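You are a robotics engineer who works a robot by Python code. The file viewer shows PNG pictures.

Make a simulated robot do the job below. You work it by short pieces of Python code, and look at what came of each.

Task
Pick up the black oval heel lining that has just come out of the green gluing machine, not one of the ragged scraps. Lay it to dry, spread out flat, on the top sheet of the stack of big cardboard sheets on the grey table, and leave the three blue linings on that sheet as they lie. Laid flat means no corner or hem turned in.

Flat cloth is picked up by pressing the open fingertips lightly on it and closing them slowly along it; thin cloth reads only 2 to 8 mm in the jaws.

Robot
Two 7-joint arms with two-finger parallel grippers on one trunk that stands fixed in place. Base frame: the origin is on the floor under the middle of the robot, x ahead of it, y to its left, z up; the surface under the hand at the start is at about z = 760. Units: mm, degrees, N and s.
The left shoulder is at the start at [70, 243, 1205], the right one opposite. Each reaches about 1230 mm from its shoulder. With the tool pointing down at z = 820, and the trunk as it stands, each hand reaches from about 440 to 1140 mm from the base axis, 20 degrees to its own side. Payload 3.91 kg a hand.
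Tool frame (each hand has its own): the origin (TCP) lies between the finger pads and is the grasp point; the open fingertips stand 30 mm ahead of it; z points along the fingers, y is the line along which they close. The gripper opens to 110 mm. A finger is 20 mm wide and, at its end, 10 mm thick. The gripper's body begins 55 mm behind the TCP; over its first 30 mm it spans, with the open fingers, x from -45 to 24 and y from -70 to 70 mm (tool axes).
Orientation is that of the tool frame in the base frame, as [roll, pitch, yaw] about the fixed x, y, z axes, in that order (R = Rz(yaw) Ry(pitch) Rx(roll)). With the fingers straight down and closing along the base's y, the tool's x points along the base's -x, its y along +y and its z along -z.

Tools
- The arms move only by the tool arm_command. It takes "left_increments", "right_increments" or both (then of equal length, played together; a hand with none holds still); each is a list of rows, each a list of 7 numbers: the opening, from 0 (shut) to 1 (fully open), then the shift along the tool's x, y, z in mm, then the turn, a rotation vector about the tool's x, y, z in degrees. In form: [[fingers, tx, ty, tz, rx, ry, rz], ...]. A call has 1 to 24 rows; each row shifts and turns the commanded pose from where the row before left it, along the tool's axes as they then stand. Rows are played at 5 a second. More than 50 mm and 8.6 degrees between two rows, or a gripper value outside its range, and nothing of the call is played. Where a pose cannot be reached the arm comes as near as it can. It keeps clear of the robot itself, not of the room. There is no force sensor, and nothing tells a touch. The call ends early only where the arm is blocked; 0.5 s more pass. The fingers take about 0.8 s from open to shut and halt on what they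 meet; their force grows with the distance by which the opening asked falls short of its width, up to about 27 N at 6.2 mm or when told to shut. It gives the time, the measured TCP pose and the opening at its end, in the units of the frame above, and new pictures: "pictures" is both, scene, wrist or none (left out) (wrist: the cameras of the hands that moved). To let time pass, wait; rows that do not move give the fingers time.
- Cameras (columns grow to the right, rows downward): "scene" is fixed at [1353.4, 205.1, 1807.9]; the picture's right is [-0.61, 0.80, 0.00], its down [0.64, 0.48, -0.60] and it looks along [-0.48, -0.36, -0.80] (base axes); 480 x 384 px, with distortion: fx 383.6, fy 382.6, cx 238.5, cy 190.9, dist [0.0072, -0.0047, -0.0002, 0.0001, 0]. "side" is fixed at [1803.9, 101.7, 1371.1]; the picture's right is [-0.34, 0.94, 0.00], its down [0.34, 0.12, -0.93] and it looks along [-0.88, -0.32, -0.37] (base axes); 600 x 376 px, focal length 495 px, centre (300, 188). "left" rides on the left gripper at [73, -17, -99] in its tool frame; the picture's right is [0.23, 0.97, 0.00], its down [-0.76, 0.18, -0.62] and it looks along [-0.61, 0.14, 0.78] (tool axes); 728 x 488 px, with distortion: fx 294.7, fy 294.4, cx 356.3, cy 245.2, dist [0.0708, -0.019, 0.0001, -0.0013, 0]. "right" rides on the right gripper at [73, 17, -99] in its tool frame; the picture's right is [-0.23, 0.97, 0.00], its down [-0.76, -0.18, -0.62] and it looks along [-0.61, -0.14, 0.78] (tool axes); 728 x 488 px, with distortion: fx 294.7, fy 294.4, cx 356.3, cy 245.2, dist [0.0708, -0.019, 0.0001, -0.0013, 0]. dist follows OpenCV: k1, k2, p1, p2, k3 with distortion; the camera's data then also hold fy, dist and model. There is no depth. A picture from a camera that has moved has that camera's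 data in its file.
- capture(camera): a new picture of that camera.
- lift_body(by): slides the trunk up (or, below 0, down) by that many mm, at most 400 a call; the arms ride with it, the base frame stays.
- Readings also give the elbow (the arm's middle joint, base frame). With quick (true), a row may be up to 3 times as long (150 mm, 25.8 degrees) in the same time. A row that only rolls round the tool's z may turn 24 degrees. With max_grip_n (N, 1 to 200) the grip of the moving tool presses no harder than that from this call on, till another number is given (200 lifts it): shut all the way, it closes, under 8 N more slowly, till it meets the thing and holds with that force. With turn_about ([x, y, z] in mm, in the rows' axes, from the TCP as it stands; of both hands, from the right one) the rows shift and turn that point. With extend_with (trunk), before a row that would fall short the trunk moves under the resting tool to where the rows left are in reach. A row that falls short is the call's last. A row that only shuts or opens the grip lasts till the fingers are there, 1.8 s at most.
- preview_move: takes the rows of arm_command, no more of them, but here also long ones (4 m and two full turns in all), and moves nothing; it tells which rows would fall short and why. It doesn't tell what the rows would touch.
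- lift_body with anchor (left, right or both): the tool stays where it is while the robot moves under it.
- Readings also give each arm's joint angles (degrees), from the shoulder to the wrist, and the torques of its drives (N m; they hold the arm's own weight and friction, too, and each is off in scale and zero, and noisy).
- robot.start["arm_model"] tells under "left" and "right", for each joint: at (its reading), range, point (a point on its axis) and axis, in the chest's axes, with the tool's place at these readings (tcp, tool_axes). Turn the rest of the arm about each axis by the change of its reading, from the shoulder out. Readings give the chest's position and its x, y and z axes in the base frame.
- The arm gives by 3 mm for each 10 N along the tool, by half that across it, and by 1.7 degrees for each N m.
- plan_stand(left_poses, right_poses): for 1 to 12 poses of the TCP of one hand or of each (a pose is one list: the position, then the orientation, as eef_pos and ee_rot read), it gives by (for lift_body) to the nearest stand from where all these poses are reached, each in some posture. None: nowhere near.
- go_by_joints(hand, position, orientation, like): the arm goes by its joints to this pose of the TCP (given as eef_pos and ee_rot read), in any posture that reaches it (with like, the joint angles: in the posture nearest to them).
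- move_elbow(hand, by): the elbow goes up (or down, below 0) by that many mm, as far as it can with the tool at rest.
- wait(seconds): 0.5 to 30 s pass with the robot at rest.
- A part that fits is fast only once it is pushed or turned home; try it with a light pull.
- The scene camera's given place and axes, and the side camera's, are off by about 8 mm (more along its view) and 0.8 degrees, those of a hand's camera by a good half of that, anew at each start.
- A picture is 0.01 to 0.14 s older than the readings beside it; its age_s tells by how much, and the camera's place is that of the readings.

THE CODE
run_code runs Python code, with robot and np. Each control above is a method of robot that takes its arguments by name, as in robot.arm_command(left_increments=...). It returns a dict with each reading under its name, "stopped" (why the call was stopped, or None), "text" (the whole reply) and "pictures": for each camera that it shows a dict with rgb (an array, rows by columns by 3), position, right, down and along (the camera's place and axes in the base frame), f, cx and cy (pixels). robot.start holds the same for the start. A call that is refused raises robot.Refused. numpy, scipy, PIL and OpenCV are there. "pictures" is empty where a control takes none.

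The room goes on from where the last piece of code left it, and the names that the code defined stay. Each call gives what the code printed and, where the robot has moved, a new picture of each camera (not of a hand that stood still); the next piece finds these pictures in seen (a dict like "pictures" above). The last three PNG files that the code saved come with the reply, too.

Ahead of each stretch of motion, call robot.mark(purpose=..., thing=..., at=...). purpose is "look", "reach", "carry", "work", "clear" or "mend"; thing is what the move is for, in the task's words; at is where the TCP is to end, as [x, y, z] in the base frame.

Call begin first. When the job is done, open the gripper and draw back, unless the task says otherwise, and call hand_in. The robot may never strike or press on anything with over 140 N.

Request:
begin()

```text
The code runs in /workdir/runs/start0.
clock: 0.0
left_eef_pos: [728.6, 103.7, 1098.4]
left_ee_rot: [180.0, 0.0, -179.9]
left_finger_gap: 110.0
left_joint angles: [73.1, 34.0, -58.1, 108.8, 82.6, -115.0, 69.1]
left_joint torques: [44.9, 11.29, 13.37, -3.2, 0.46, 1.2, 0.32]
left_elbow: [521.7, 520.9, 1089.5]
right_eef_pos: [729.7, -510.7, 1124.6]
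right_ee_rot: [-179.9, -0.1, -180.0]
right_finger_gap: 109.9
right_joint angles: [70.6, 66.7, -52.2, 102.4, -93.8, 110.7, -147.5]
right_joint torques: [30.96, 10.89, 12.69, 0.36, 0.47, -0.73, 0.38]
right_elbow: [304.7, -728.0, 1148.7]
trunk travel left (down, up): [-650.0, 290.0]
chest position: [11.2, -2.3, 1205.0]
chest axes: [[1.0, -0.0002, -0.0094], [0.0002, 1.0, 0.0024], [0.0094, -0.0024, 1.0]]
at 0 s; pictures: scene, right, left, side
```

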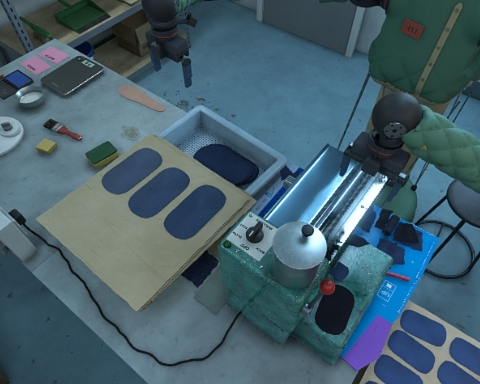

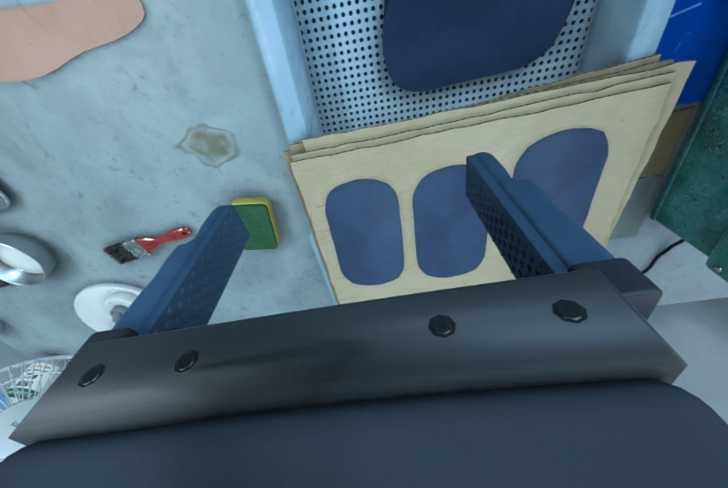

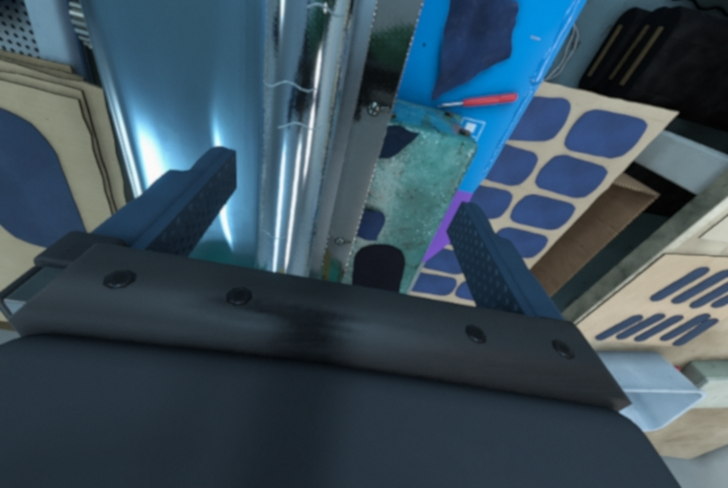

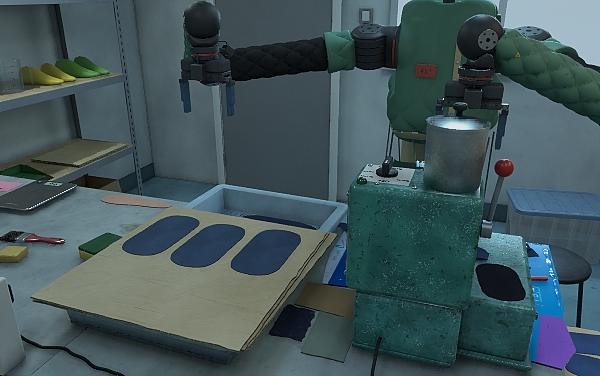

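```python
from PIL import Image
import cv2, json
S=robot.start
print(S.keys())
for k,p in S['pictures'].items():
    print(k,{a:(b if a!='rgb' else b.shape) for a,b in p.items()})
def save(p,name,box=None,s=3,gamma=1.0):
    im=p['rgb'] if isinstance(p,dict) else p
    if box: im=im[box[1]:box[3],box[0]:box[2]]
    im=(255*(im/255.)**gamma).astype(np.uint8)
    im=cv2.resize(im,None,fx=s,fy=s,interpolation=cv2.INTER_CUBIC)
    Image.fromarray(im).save(name)
P0=S['pictures']
save(P0['scene'],'a.png',s=3,gamma=0.8)
save(P0['side'],'b.png',s=2.5,gamma=0.8)
save(P0['left'],'c.png',s=2,gamma=0.8)
print(S['arm_model'])
```

```text
dict_keys(['stopped', 'text', 'clock', 'left_eef_pos', 'left_ee_rot', 'left_finger_gap', 'left_joint angles', 'left_joint torques', 'left_elbow', 'right_eef_pos', 'right_ee_rot', 'right_finger_gap', 'right_joint angles', 'right_joint torques', 'right_elbow', 'trunk travel left (down, up)', 'chest position', 'chest axes', 'pictures', 'arm_model'])
scene {'position': array([1353.4,  205.1, 1807.9]), 'right': array([-0.6053,  0.796 ,  0.    ]), 'down': array([ 0.6371,  0.4844, -0.5996]), 'along': array([-0.4773, -0.3629, -0.8003]), 'f': 383.6, 'cx': 238.5, 'cy': 190.9, 'fy': 382.6, 'dist': array([ 0.0072, -0.0047, -0.0002,  0.0001,  0.    ]), 'model': 'radial', 'age_s': 0.021, 'rgb': (384, 480, 3)}
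right {'position': array([ 658.3, -492.7, 1223.5]), 'right': array([2.268e-01, 9.739e-01, 2.000e-04]), 'down': array([ 0.762 , -0.1775,  0.6227]), 'along': array([ 0.6066, -0.1412, -0.7824]), 'f': 294.7, 'cx': 356.3, 'cy': 245.2, 'fy': 294.4, 'dist': array([ 0.0708, -0.019 ,  0.0001, -0.0013,  0.    ]), 'model': 'radial', 'age_s': 0.024, 'rgb': (488, 728, 3)}
left {'position': array([ 655. ,   87.8, 1200. ]), 'right': array([-2.258e-01,  9.742e-01,  3.000e-04]), 'down': array([0.7622, 0.1765, 0.6228]), 'along': array([ 0.6067,  0.1408, -0.7824]), 'f': 294.7, 'cx': 356.3, 'cy': 245.2, 'fy': 294.4, 'dist': array([ 0.0708, -0.019 ,  0.0001, -0.0013,  0.    ]), 'model': 'radial', 'age_s': 0.051, 'rgb': (488, 728, 3)}
side {'position': array([1803.9,  101.7, 1371.1]), 'right': array([-0.3389,  0.9408,  0.    ]), 'down': array([ 0.3447,  0.1242, -0.9305]), 'along': array([-0.8754, -0.3154, -0.3663]), 'f': 494.9, 'cx': 300.0, 'cy': 188.0, 'age_s': 0.033, 'rgb': (376, 600, 3)}
{'left': {'at': [73.15, 34.0, -58.09, 108.77, 82.59, -114.98, 69.08], 'range': [[-66.0, 170.0], [-23.0, 147.0], [-147.0, 147.0], [2.0, 144.0], [-164.0, 164.0], [-115.0, 115.0], [-172.0, 172.0]], 'point': [[58.7, 158.8, 0.9], [58.7, 245.4, 0.7], [187.7, 336.0, -37.3], [511.4, 521.4, -112.0], [597.0, 397.6, -46.9], [704.2, 110.7, 99.4], [705.2, 110.5, 44.4]], 'axis': [[0.0, -1.0, 0.0024], [0.2809, 0.0023, 0.9597], [-0.7957, -0.5586, 0.2342], [0.0452, -0.4404, -0.8967], [-0.3158, 0.8453, -0.431], [-0.934, -0.3569, -0.0156], [-0.018, 0.0034, 0.9998]], 'slides': [False, False, False, False, False, False, False], 'tcp': [707.7, 110.0, -90.5], 'tool_axes': [[-0.9998, 0.0001, -0.018], [0.0002, 1.0, -0.0034], [0.018, -0.0034, -0.9998]]}, 'right': {'at': [70.64, 66.66, -52.19, 102.37, -93.79, 110.66, -147.53], 'range':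 [[-66.0, 170.0], [-23.0, 147.0], [-147.0, 147.0], [2.0, 144.0], [-164.0, 164.0], [-115.0, 115.0], [-172.0, 172.0]], 'point': [[58.6, -153.0, 1.7], [58.6, -239.6, 1.9], [119.5, -388.6, -18.5], [294.2, -724.7, -53.2], [440.0, -675.1, 3.2], [706.0, -504.2, 126.8], [707.0, -504.5, 71.9]], 'axis': [[0.0, -1.0, 0.0024], [-0.3227, -0.0023, -0.9465], [0.3749, -0.9185, -0.1256], [-0.2779, -0.2406, 0.93], [0.7836, 0.5033, 0.3643], [-0.5361, 0.844, -0.0129], [0.0174, -0.0042, -0.9998]], 'slides': [False, False, False, False, False, False, False], 'tcp': [709.3, -505.0, -63.1], 'tool_axes': [[-0.9998, 0.0006, -0.0174], [0.0007, 1.0, -0.0042], [0.0174, -0.0042, -0.9998]]}}
at 0 s; pictures: a.png, b.png, c.png
```

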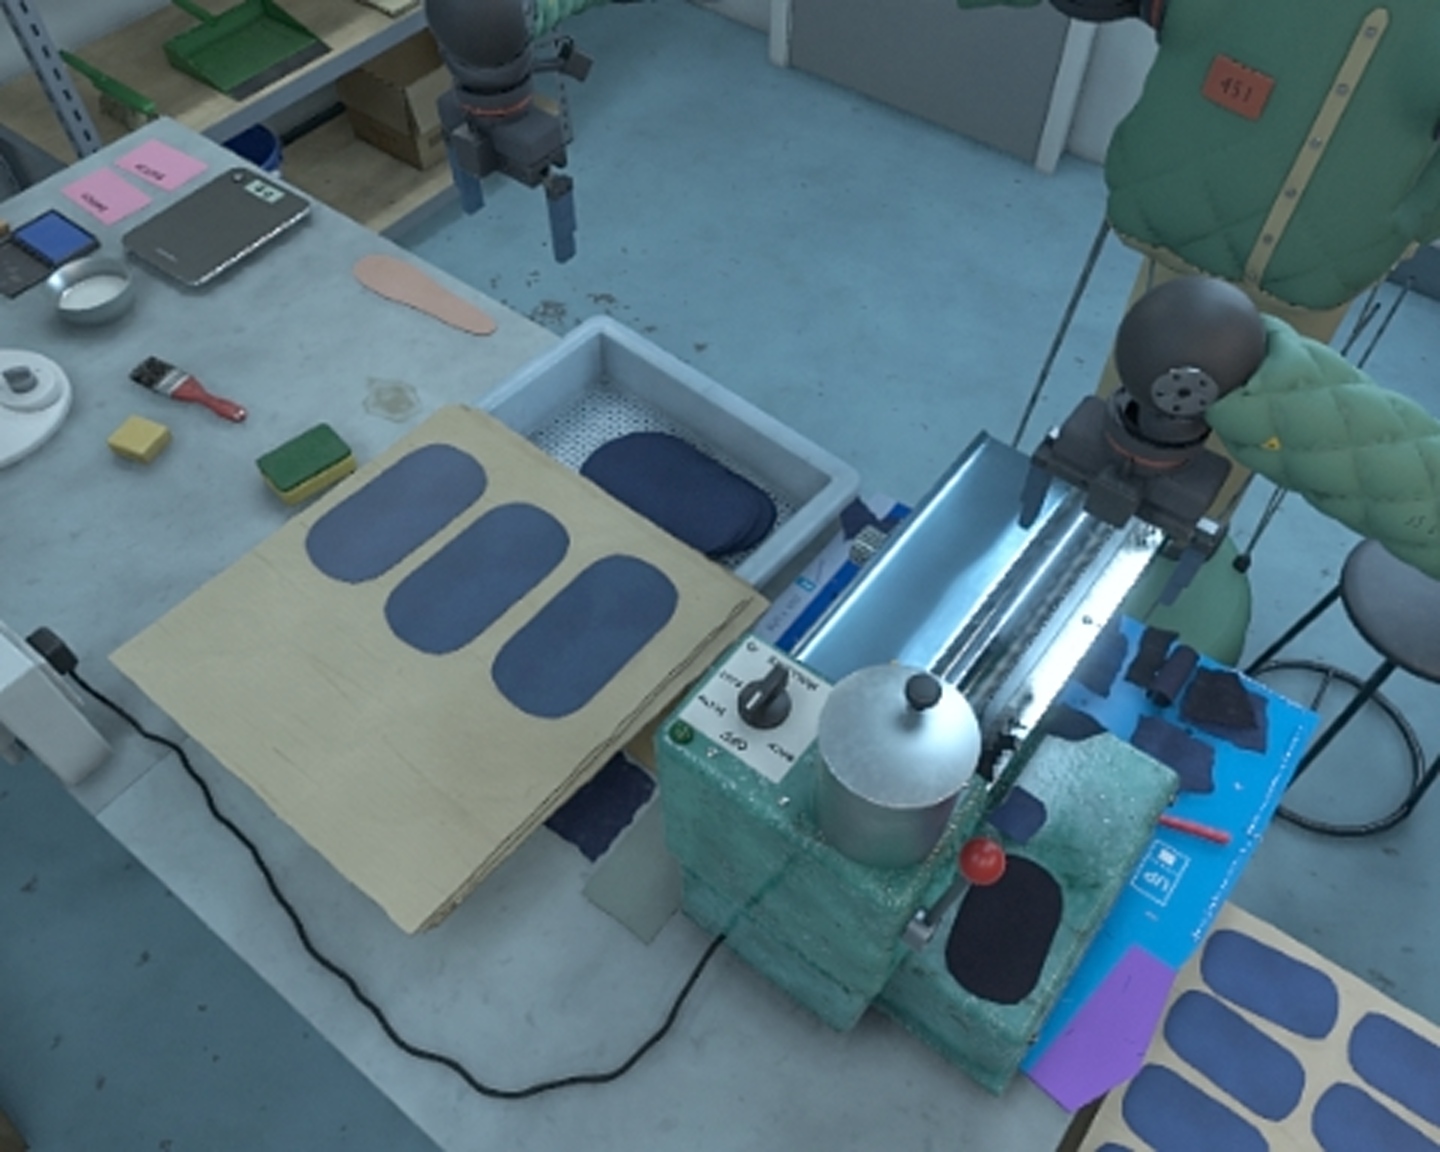

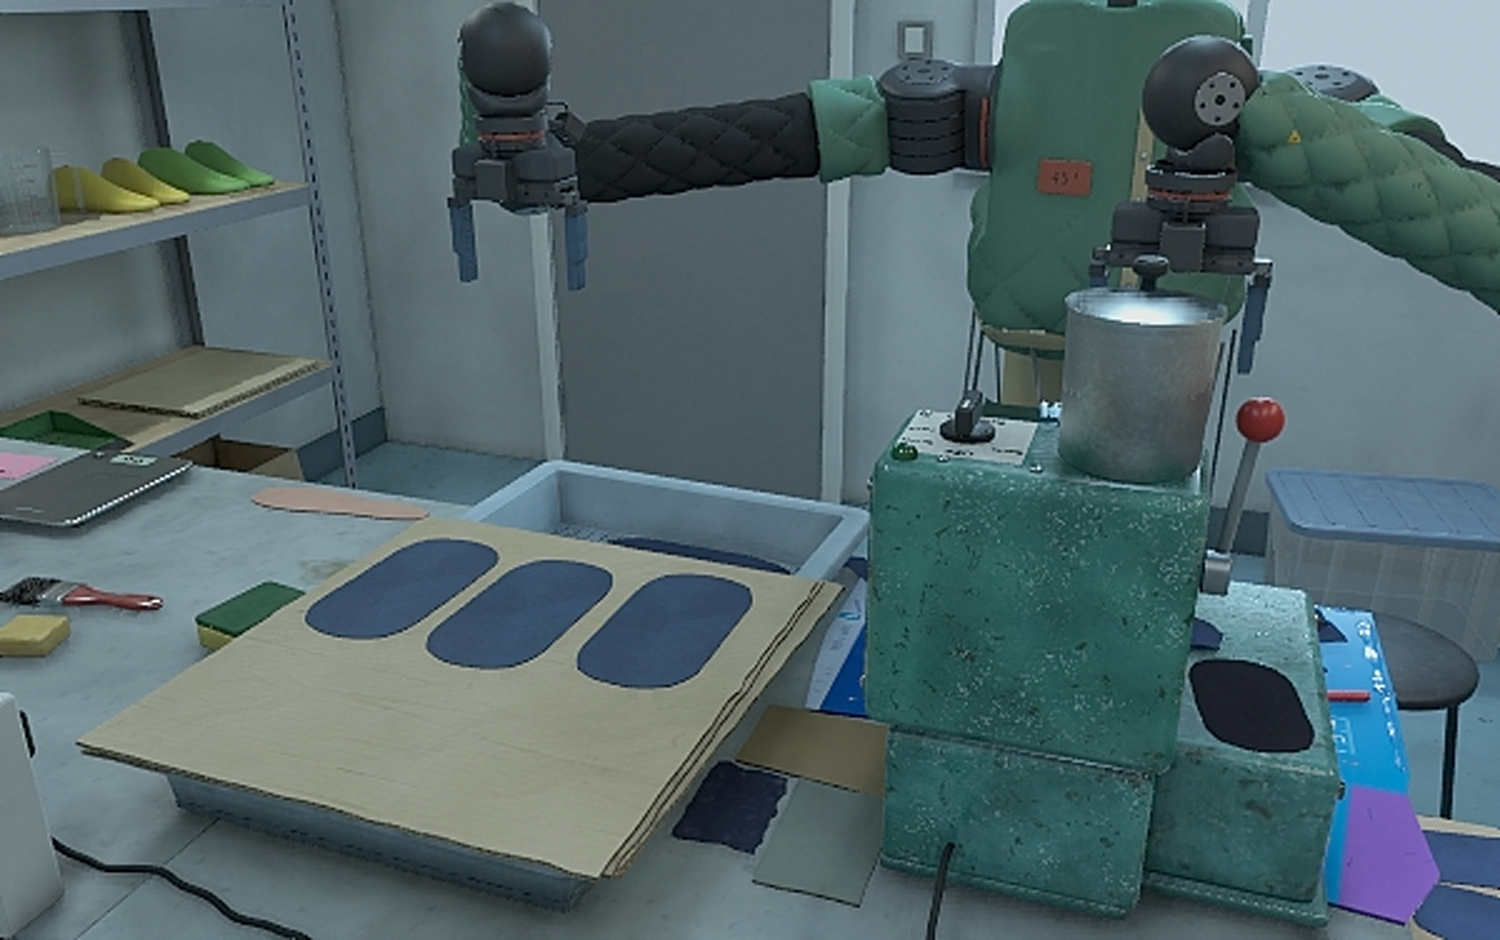

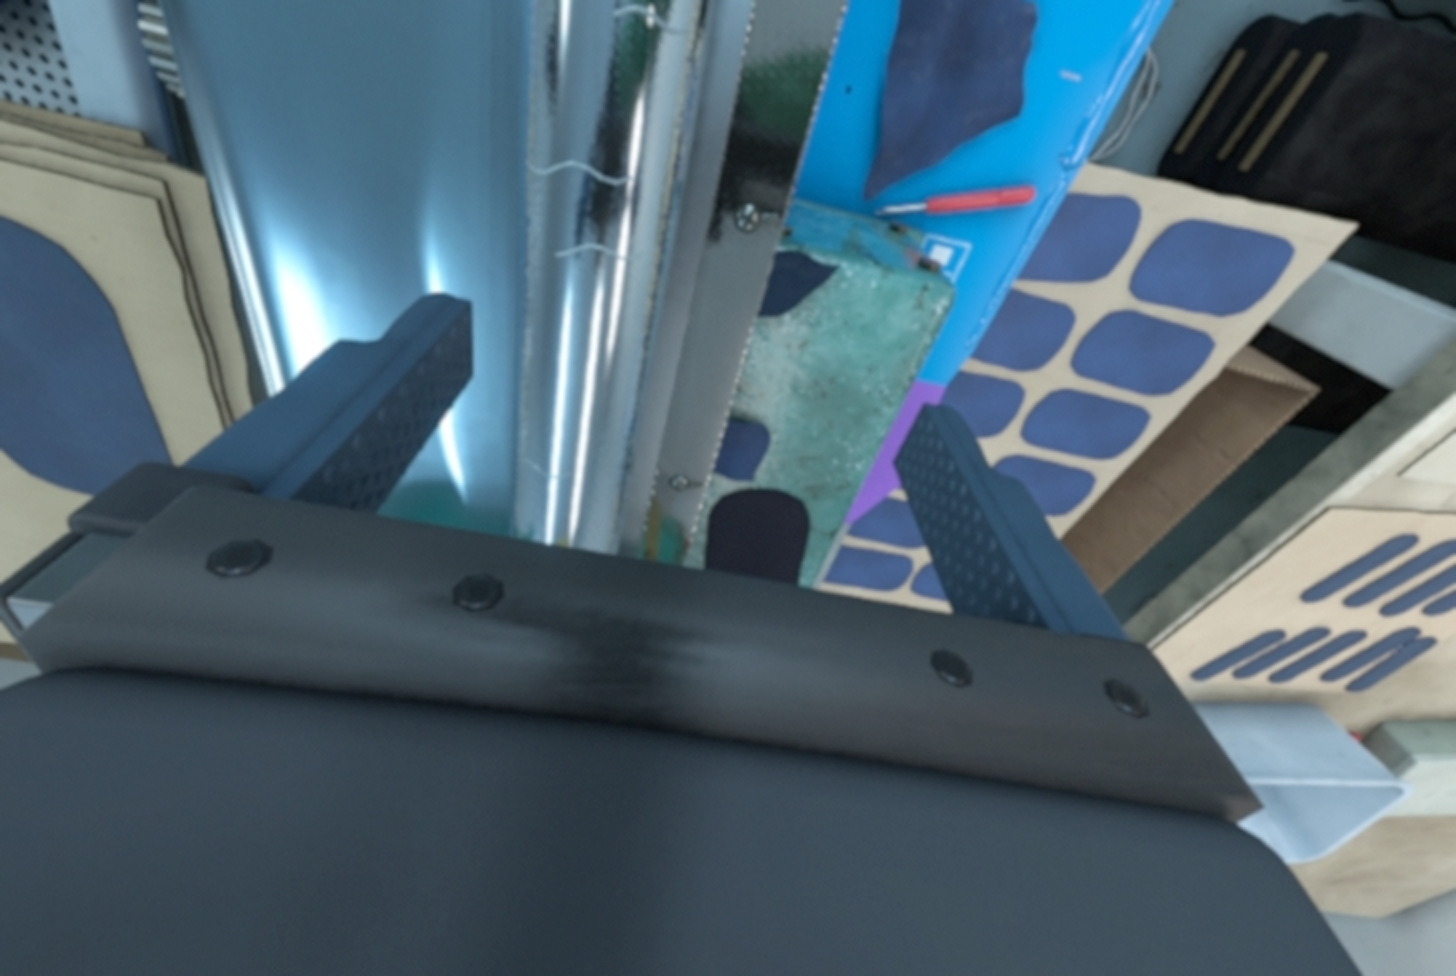

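```python
from scipy.spatial.transform import Rotation as Rot
def K(p): return np.array([[p['f'],0,p['cx']],[0,p.get('fy',p['f']),p['cy']],[0,0,1.]])
def D(p): return np.array(p.get('dist',np.zeros(5)),float)
def RC(p): return np.array([p['right'],p['down'],p['along']],float)
def ray(p,uv):
    n=cv2.undistortPoints(np.array(uv,float).reshape(-1,1,2),K(p),D(p)).reshape(-1,2)
    d=np.c_[n,np.ones(len(n))]@RC(p)
    return d/np.linalg.norm(d,axis=1,keepdims=True)
def onz(p,uv,z):
    d=ray(p,uv); o=np.array(p['position'])
    return o+d*((z-o[2])/d[:,2:3])
def proj(p,X):
    Xc=(np.array(X,float).reshape(-1,3)-p['position'])@RC(p).T
    return cv2.projectPoints(Xc,np.zeros(3),np.zeros(3),K(p),D(p))[0].reshape(-1,2)
def tri(*obs):
    A=np.zeros((3,3));b=np.zeros(3);L=[]
    for p,uv in obs:
        d=ray(p,uv)[0];o=np.array(p['position']);M=np.eye(3)-np.outer(d,d);A+=M;b+=M@o;L.append((M,o))
    X=np.linalg.solve(A,b)
    return X.round(1),[round(float(np.linalg.norm(M@(X-o))),1) for M,o in L]
def grid(p,name,box,s,gamma=0.8,step=10):
    im=p['rgb'][box[1]:box[3],box[0]:box[2]]
    im=(255*(im/255.)**gamma).astype(np.uint8)
    im=cv2.resize(im,None,fx=s,fy=s,interpolation=cv2.INTER_CUBIC)
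    for x in range((box[0]+step-1)//step*step,box[2],step):
        X=int((x-box[0]+.5)*s); cv2.line(im,(X,0),(X,8),(255,255,0),1); cv2.putText(im,str(x),(X-10,20),0,.35,(255,255,0),1)
    for y in range((box[1]+step-1)//step*step,box[3],step):
        Y=int((y-box[1]+.5)*s); cv2.line(im,(0,Y),(8,Y),(255,255,0),1); cv2.putText(im,str(y),(10,Y+4),0,.35,(255,255,0),1)
    Image.fromarray(im).save(name)
grid(P0['scene'],'a.png',(260,200,420,384),7)
grid(P0['side'],'b.png',(410,80,590,376),4)
grid(P0['right'],'c.png',(260,20,728,320),3,step=20)
```

```text
at 0 s; pictures: a.png, b.png, c.png
```

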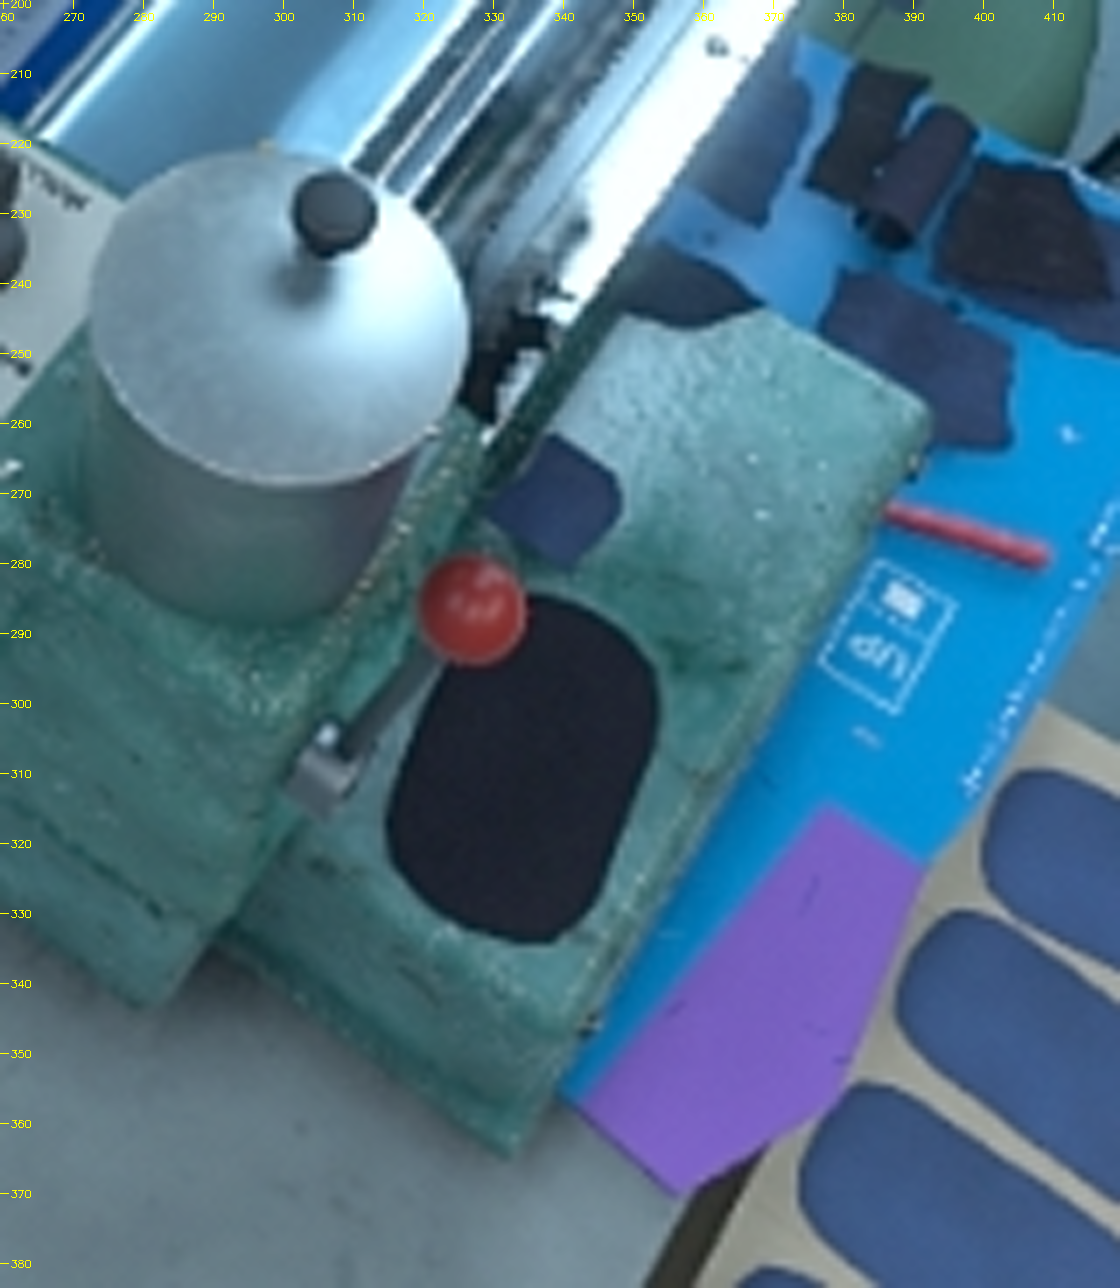

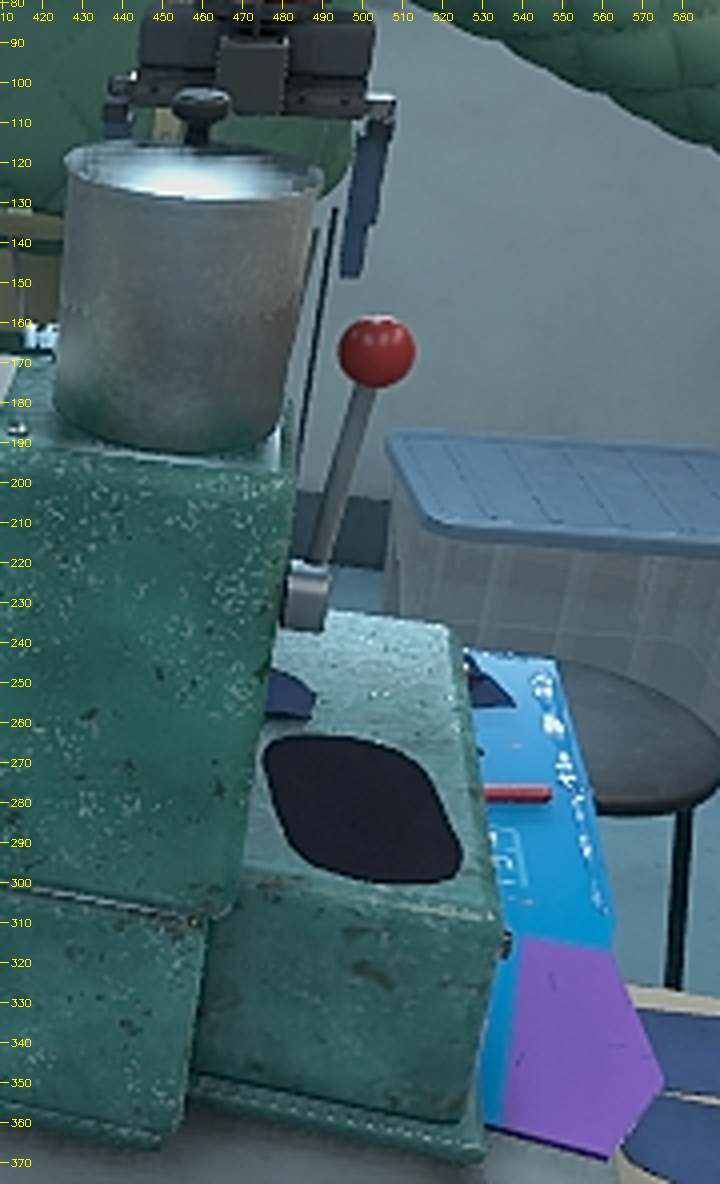

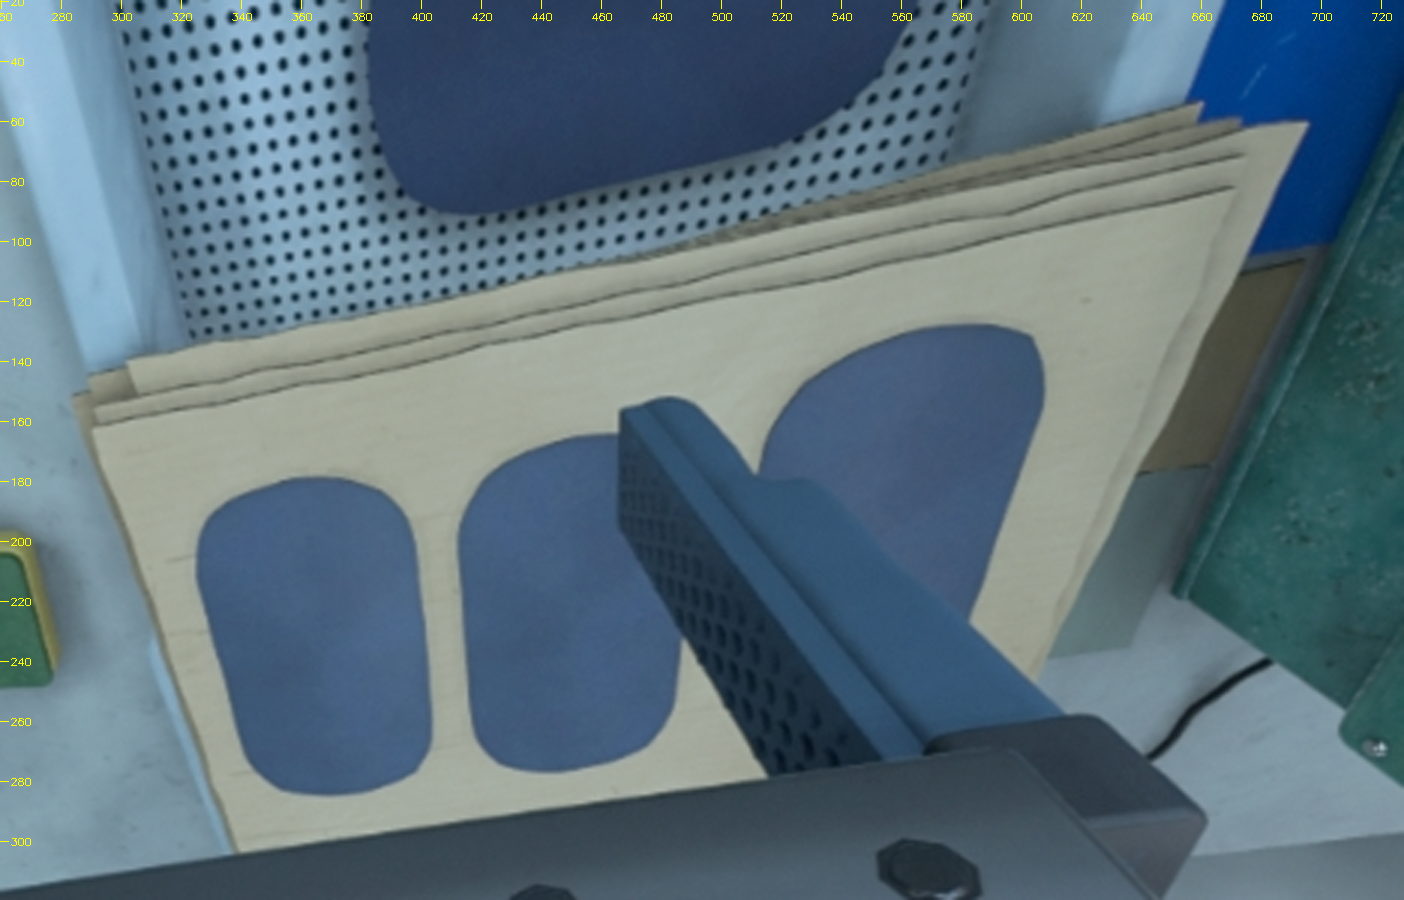

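```python
sc,sd,lf,rt=P0['scene'],P0['side'],P0['left'],P0['right']
def s3(x,y): return ((x+.5)/3-.5,(y+.5)/3-.5)
def s25(x,y): return ((x+.5)/2.5-.5,(y+.5)/2.5-.5)
def s2(x,y): return ((x+.5)/2-.5,(y+.5)/2-.5)
print('red knob',tri((sc,(327,286.3)),(sd,(503.7,167.3))))
print('lever pivot',tri((sc,(305.5,310)),(sd,(486.5,228.5))))
print('pot knob',tri((sc,(307.3,229.5)),(sd,(459.8,104.5))))
print('ledge front-left corner',tri((sc,(340,346)),(sd,(533,309))))
print('ledge rear-left',tri((sc,(391.5,258)),(sd,(522,236)),(lf,s2(950,283))))
print('ledge bottom',tri((sc,(333,365)),(sd,(529.5,369.5))))
print('purple',tri((sc,(356.5,370)),(sd,(561.5,368.5))))
print('purple',tri((sc,(378,314.5)),(sd,(540.5,314))))
print('tower top corner',tri((sc,(298,300)),(sd,(480,197))))
print('sheet c1',tri((sc,s3(108,657)),(sd,s25(78,742))))
print('sheet c2',tri((sc,s3(413,933)),(sd,s25(597,877))))
print('sheet c3',tri((sc,s3(752,598)),(sd,s25(818,581)),(rt,(670.5,82))))
print('sheet c4',tri((sc,s3(443,406)),(sd,s25(430,519)),(rt,(291,162))))
print('left finger tip',tri((sc,s3(1168,598)),(sd,(497,148.5))))
print('right finger tips',tri((sc,s3(565,258)),(sd,s25(577,289))),tri((sc,s3(472,210)),(sd,s25(468,280))))
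def blob(p,seed,thr):
    im=cv2.resize(p['rgb'],None,fx=4,fy=4,interpolation=cv2.INTER_CUBIC).astype(float)
    c=im[int(seed[1]*4)-4:int(seed[1]*4)+4,int(seed[0]*4)-4:int(seed[0]*4)+4].mean((0,1))
    m=(np.linalg.norm(im-c,axis=2)<thr).astype(np.uint8)
    n,l=cv2.connectedComponents(m); m=(l==l[int(seed[1]*4),int(seed[0]*4)]).astype(np.uint8)
    cs,_=cv2.findContours(m,cv2.RETR_EXTERNAL,cv2.CHAIN_APPROX_NONE)
    return (max(cs,key=len).reshape(-1,2)+.5)/4-.5
def desc(X):
    (cx,cy),(w,h),a=cv2.minAreaRect(X[:,:2].astype(np.float32))
    if w<h: w,h,a=h,w,a+90
    return np.round([cx,cy,w,h,(a+90)%180-90],1)
o1=blob(sc,(335,310),45);o2=blob(sd,(500,282),45)
for z in (840,850,860,870,880):
    print(z,desc(onz(sc,o1,z)),desc(onz(sd,o2,z)))
bs=[(blob(sc,s3(*a),50),blob(sd,s25(*b),50)) for a,b in [((395,515),(400,588)),((478,578),(520,613)),((585,635),(665,630))]]
br=blob(rt,(365,230),50)
for z in (820,830,840,850,860):
    print(z,[ (desc(onz(sc,a,z)),desc(onz(sd,b,z))) for a,b in bs], desc(onz(rt,br,z)))
```

```text
red knob (array([1021.6,  157.5, 1121.5]), [5.2, 5.2])
lever pivot (array([1048.7,  143.5, 1027.8]), [3.7, 3.7])
pot knob (array([ 988.4,   80.7, 1206.5]), [4.6, 4.6])
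ledge front-left corner (array([1013.8,  238.5,  876.9]), [5.5, 5.5])
ledge rear-left (array([734.2, 236.9, 880.9]), [8.3, 7.6, 1.7])
ledge bottom (array([1023.7,  251. ,  761. ]), [5.9, 5.9])
purple (array([996.9, 304.6, 757.1]), [5.5, 5.5])
purple (array([830.7, 285.8, 753.8]), [6.8, 6.8])
tower top corner (array([1062.8,  126.4, 1084.4]), [3.1, 3.1])
sheet c1 (array([1223.9, -654.9,  834.3]), [2.5, 2.5])
sheet c2 (array([1237.6, -206.3,  842.8]), [0.1, 0.1])
sheet c3 (array([ 798.2, -184.7,  855.1]), [11.1, 10.0, 4.7])
sheet c4 (array([ 791.2, -618.5,  852.3]), [10.3, 7.3, 7.1])
left finger tip (array([ 708.9,  160.7, 1062. ]), [7.1, 7.1])
right finger tips (array([ 698.7, -483. , 1081.7]), [1.3, 1.3]) (array([ 698.1, -611.5, 1081.2]), [0.8, 0.8])
840 [927.2 189.7 134.4  80.1   8.4] [874.1 186.3 138.1  83.   10. ]
850 [931.6 189.8 133.   79.3   8.4] [891.6 184.8 135.5  81.5  10. ]
860 [936.  190.  131.6  78.5   8.4] [909.1 183.2 132.9  79.9  10. ]
870 [940.4 190.1 130.2  77.6   8.4] [926.6 181.6 130.3  78.3  10. ]
880 [944.8 190.3 128.8  76.8   8.4] [944.1 180.  127.7  76.8  10. ]
820 [(array([ 909.1, -580.7,  219.8,  118.8,   -3.1]), array([ 889.7, -588.5,  222.4,  118. ,   -2.6])), (array([ 919.1, -445.4,  218.2,  116.8,   -2.3]), array([ 896.9, -453.6,  222. ,  117.5,   -1.8])), (array([ 905.7, -304.2,  218.5,  115.2,   -1.3]), array([ 8.797e+02, -3.121e+02,  2.227e+02,  1.168e+02, -4.000e-01]))] [ 961.9 -544.4  226.2  119.1   -3.9]
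830 [(array([ 913.6, -572.8,  217.6,  117.6,   -3.1]), array([ 906.3, -576. ,  218.3,  115.8,   -2.6])), (array([ 923.5, -438.8,  216. ,  115.6,   -2.3]), array([ 913.4, -443.5,  218. ,  115.3,   -1.8])), (array([ 910.2, -299. ,  216.2,  114.1,   -1.3]), array([ 8.965e+02, -3.046e+02,  2.187e+02,  1.146e+02, -4.000e-01]))] [ 954.4 -543.2  220.6  116.1   -3.9]
840 [(array([ 918.1, -564.8,  215.4,  116.4,   -3.1]), array([ 922.9, -563.5,  214.3,  113.7,   -2.6])), (array([ 927.9, -432.3,  213.8,  114.4,   -2.3]), array([ 929.8, -433.4,  213.9,  113.2,   -1.8])), (array([ 914.7, -293.9,  214. ,  112.9,   -1.3]), array([ 9.133e+02, -2.971e+02,  2.147e+02,  1.125e+02, -4.000e-01]))] [ 946.9 -541.9  215.   113.2   -3.9]
850 [(array([ 922.6, -556.8,  213.2,  115.2,   -3.1]), array([ 939.5, -550.9,  210.2,  111.5,   -2.6])), (array([ 932.3, -425.7,  211.6,  113.2,   -2.3]), array([ 946.3, -423.3,  209.9,  111.1,   -1.8])), (array([ 919.3, -288.7,  211.8,  111.7,   -1.3]), array([ 9.300e+02, -2.896e+02,  2.106e+02,  1.104e+02, -4.000e-01]))] [ 939.4 -540.6  209.4  110.2   -3.9]
860 [(array([ 927.1, -548.9,  210.9,  114. ,   -3.1]), array([ 956.1, -538.4,  206.2,  109.4,   -2.6])), (array([ 936.7, -419.1,  209.4,  112.1,   -2.3]), array([ 962.7, -413.3,  205.9,  108.9,   -1.8])), (array([ 923.8, -283.6,  209.6,  110.6,   -1.3]), array([ 9.468e+02, -2.821e+02,  2.066e+02,  1.083e+02, -4.000e-01]))] [ 931.8 -539.3  203.8  107.3   -3.9]
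at 0 s; pictures: none, as the robot has not moved
```

```python
def crop(p,box,s,gamma=0.7,step=10,pts=None):
    im=p['rgb'][box[1]:box[3],box[0]:box[2]]
    im=(255*(im/255.)**gamma).astype(np.uint8)
    im=cv2.resize(im,None,fx=s,fy=s,interpolation=cv2.INTER_CUBIC)
    for x in range((box[0]+step-1)//step*step,box[2],step):
        X=int((x-box[0]+.5)*s); cv2.line(im,(X,0),(X,8),(255,255,0),1); cv2.putText(im,str(x),(X-10,20),0,.35,(255,255,0),1)
    for y in range((box[1]+step-1)//step*step,box[3],step):
        Y=int((y-box[1]+.5)*s); cv2.line(im,(0,Y),(8,Y),(255,255,0),1); cv2.putText(im,str(y),(10,Y+4),0,.35,(255,255,0),1)
    if pts is not None:
        for u,v in pts:
            cv2.circle(im,(int((u-box[0]+.5)*s),int((v-box[1]+.5)*s)),2,(255,0,0),-1)
    return im
def Rm(e): return Rot.from_euler('xyz',e,degrees=True).as_matrix()
def tips(pos,rot,gap):
    R=Rm(rot);out=[]
    for sg in (-1,1):
        for x in (-10,10):
            for y in (0,10):
                out.append(np.array(pos)+R@np.array([x,sg*(gap/2+y),30]))
    out.append(np.array(pos)+R@np.array([0,0,-190]))
    return np.array(out)
TL=tips(S['left_eef_pos'],S['left_ee_rot'],110);TR=tips(S['right_eef_pos'],S['right_ee_rot'],110)
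Image.fromarray(np.hstack([crop(sc,(130,0,210,120),8,pts=proj(sc,TR)),crop(sc,(330,90,425,210),8,pts=proj(sc,TL))])).save('a.png')
Image.fromarray(np.hstack([crop(sd,(170,0,250,155),7,pts=proj(sd,TR)),crop(sd,(425,0,520,155),7,pts=proj(sd,TL))])).save('b.png')
Image.fromarray(np.vstack([crop(rt,(150,130,560,280),3,step=20,pts=proj(rt,TR)),crop(lf,(150,130,560,280),3,step=20,pts=proj(lf,TL))])).save('c.png')
```

```text
at 0 s; pictures: a.png, b.png, c.png
```

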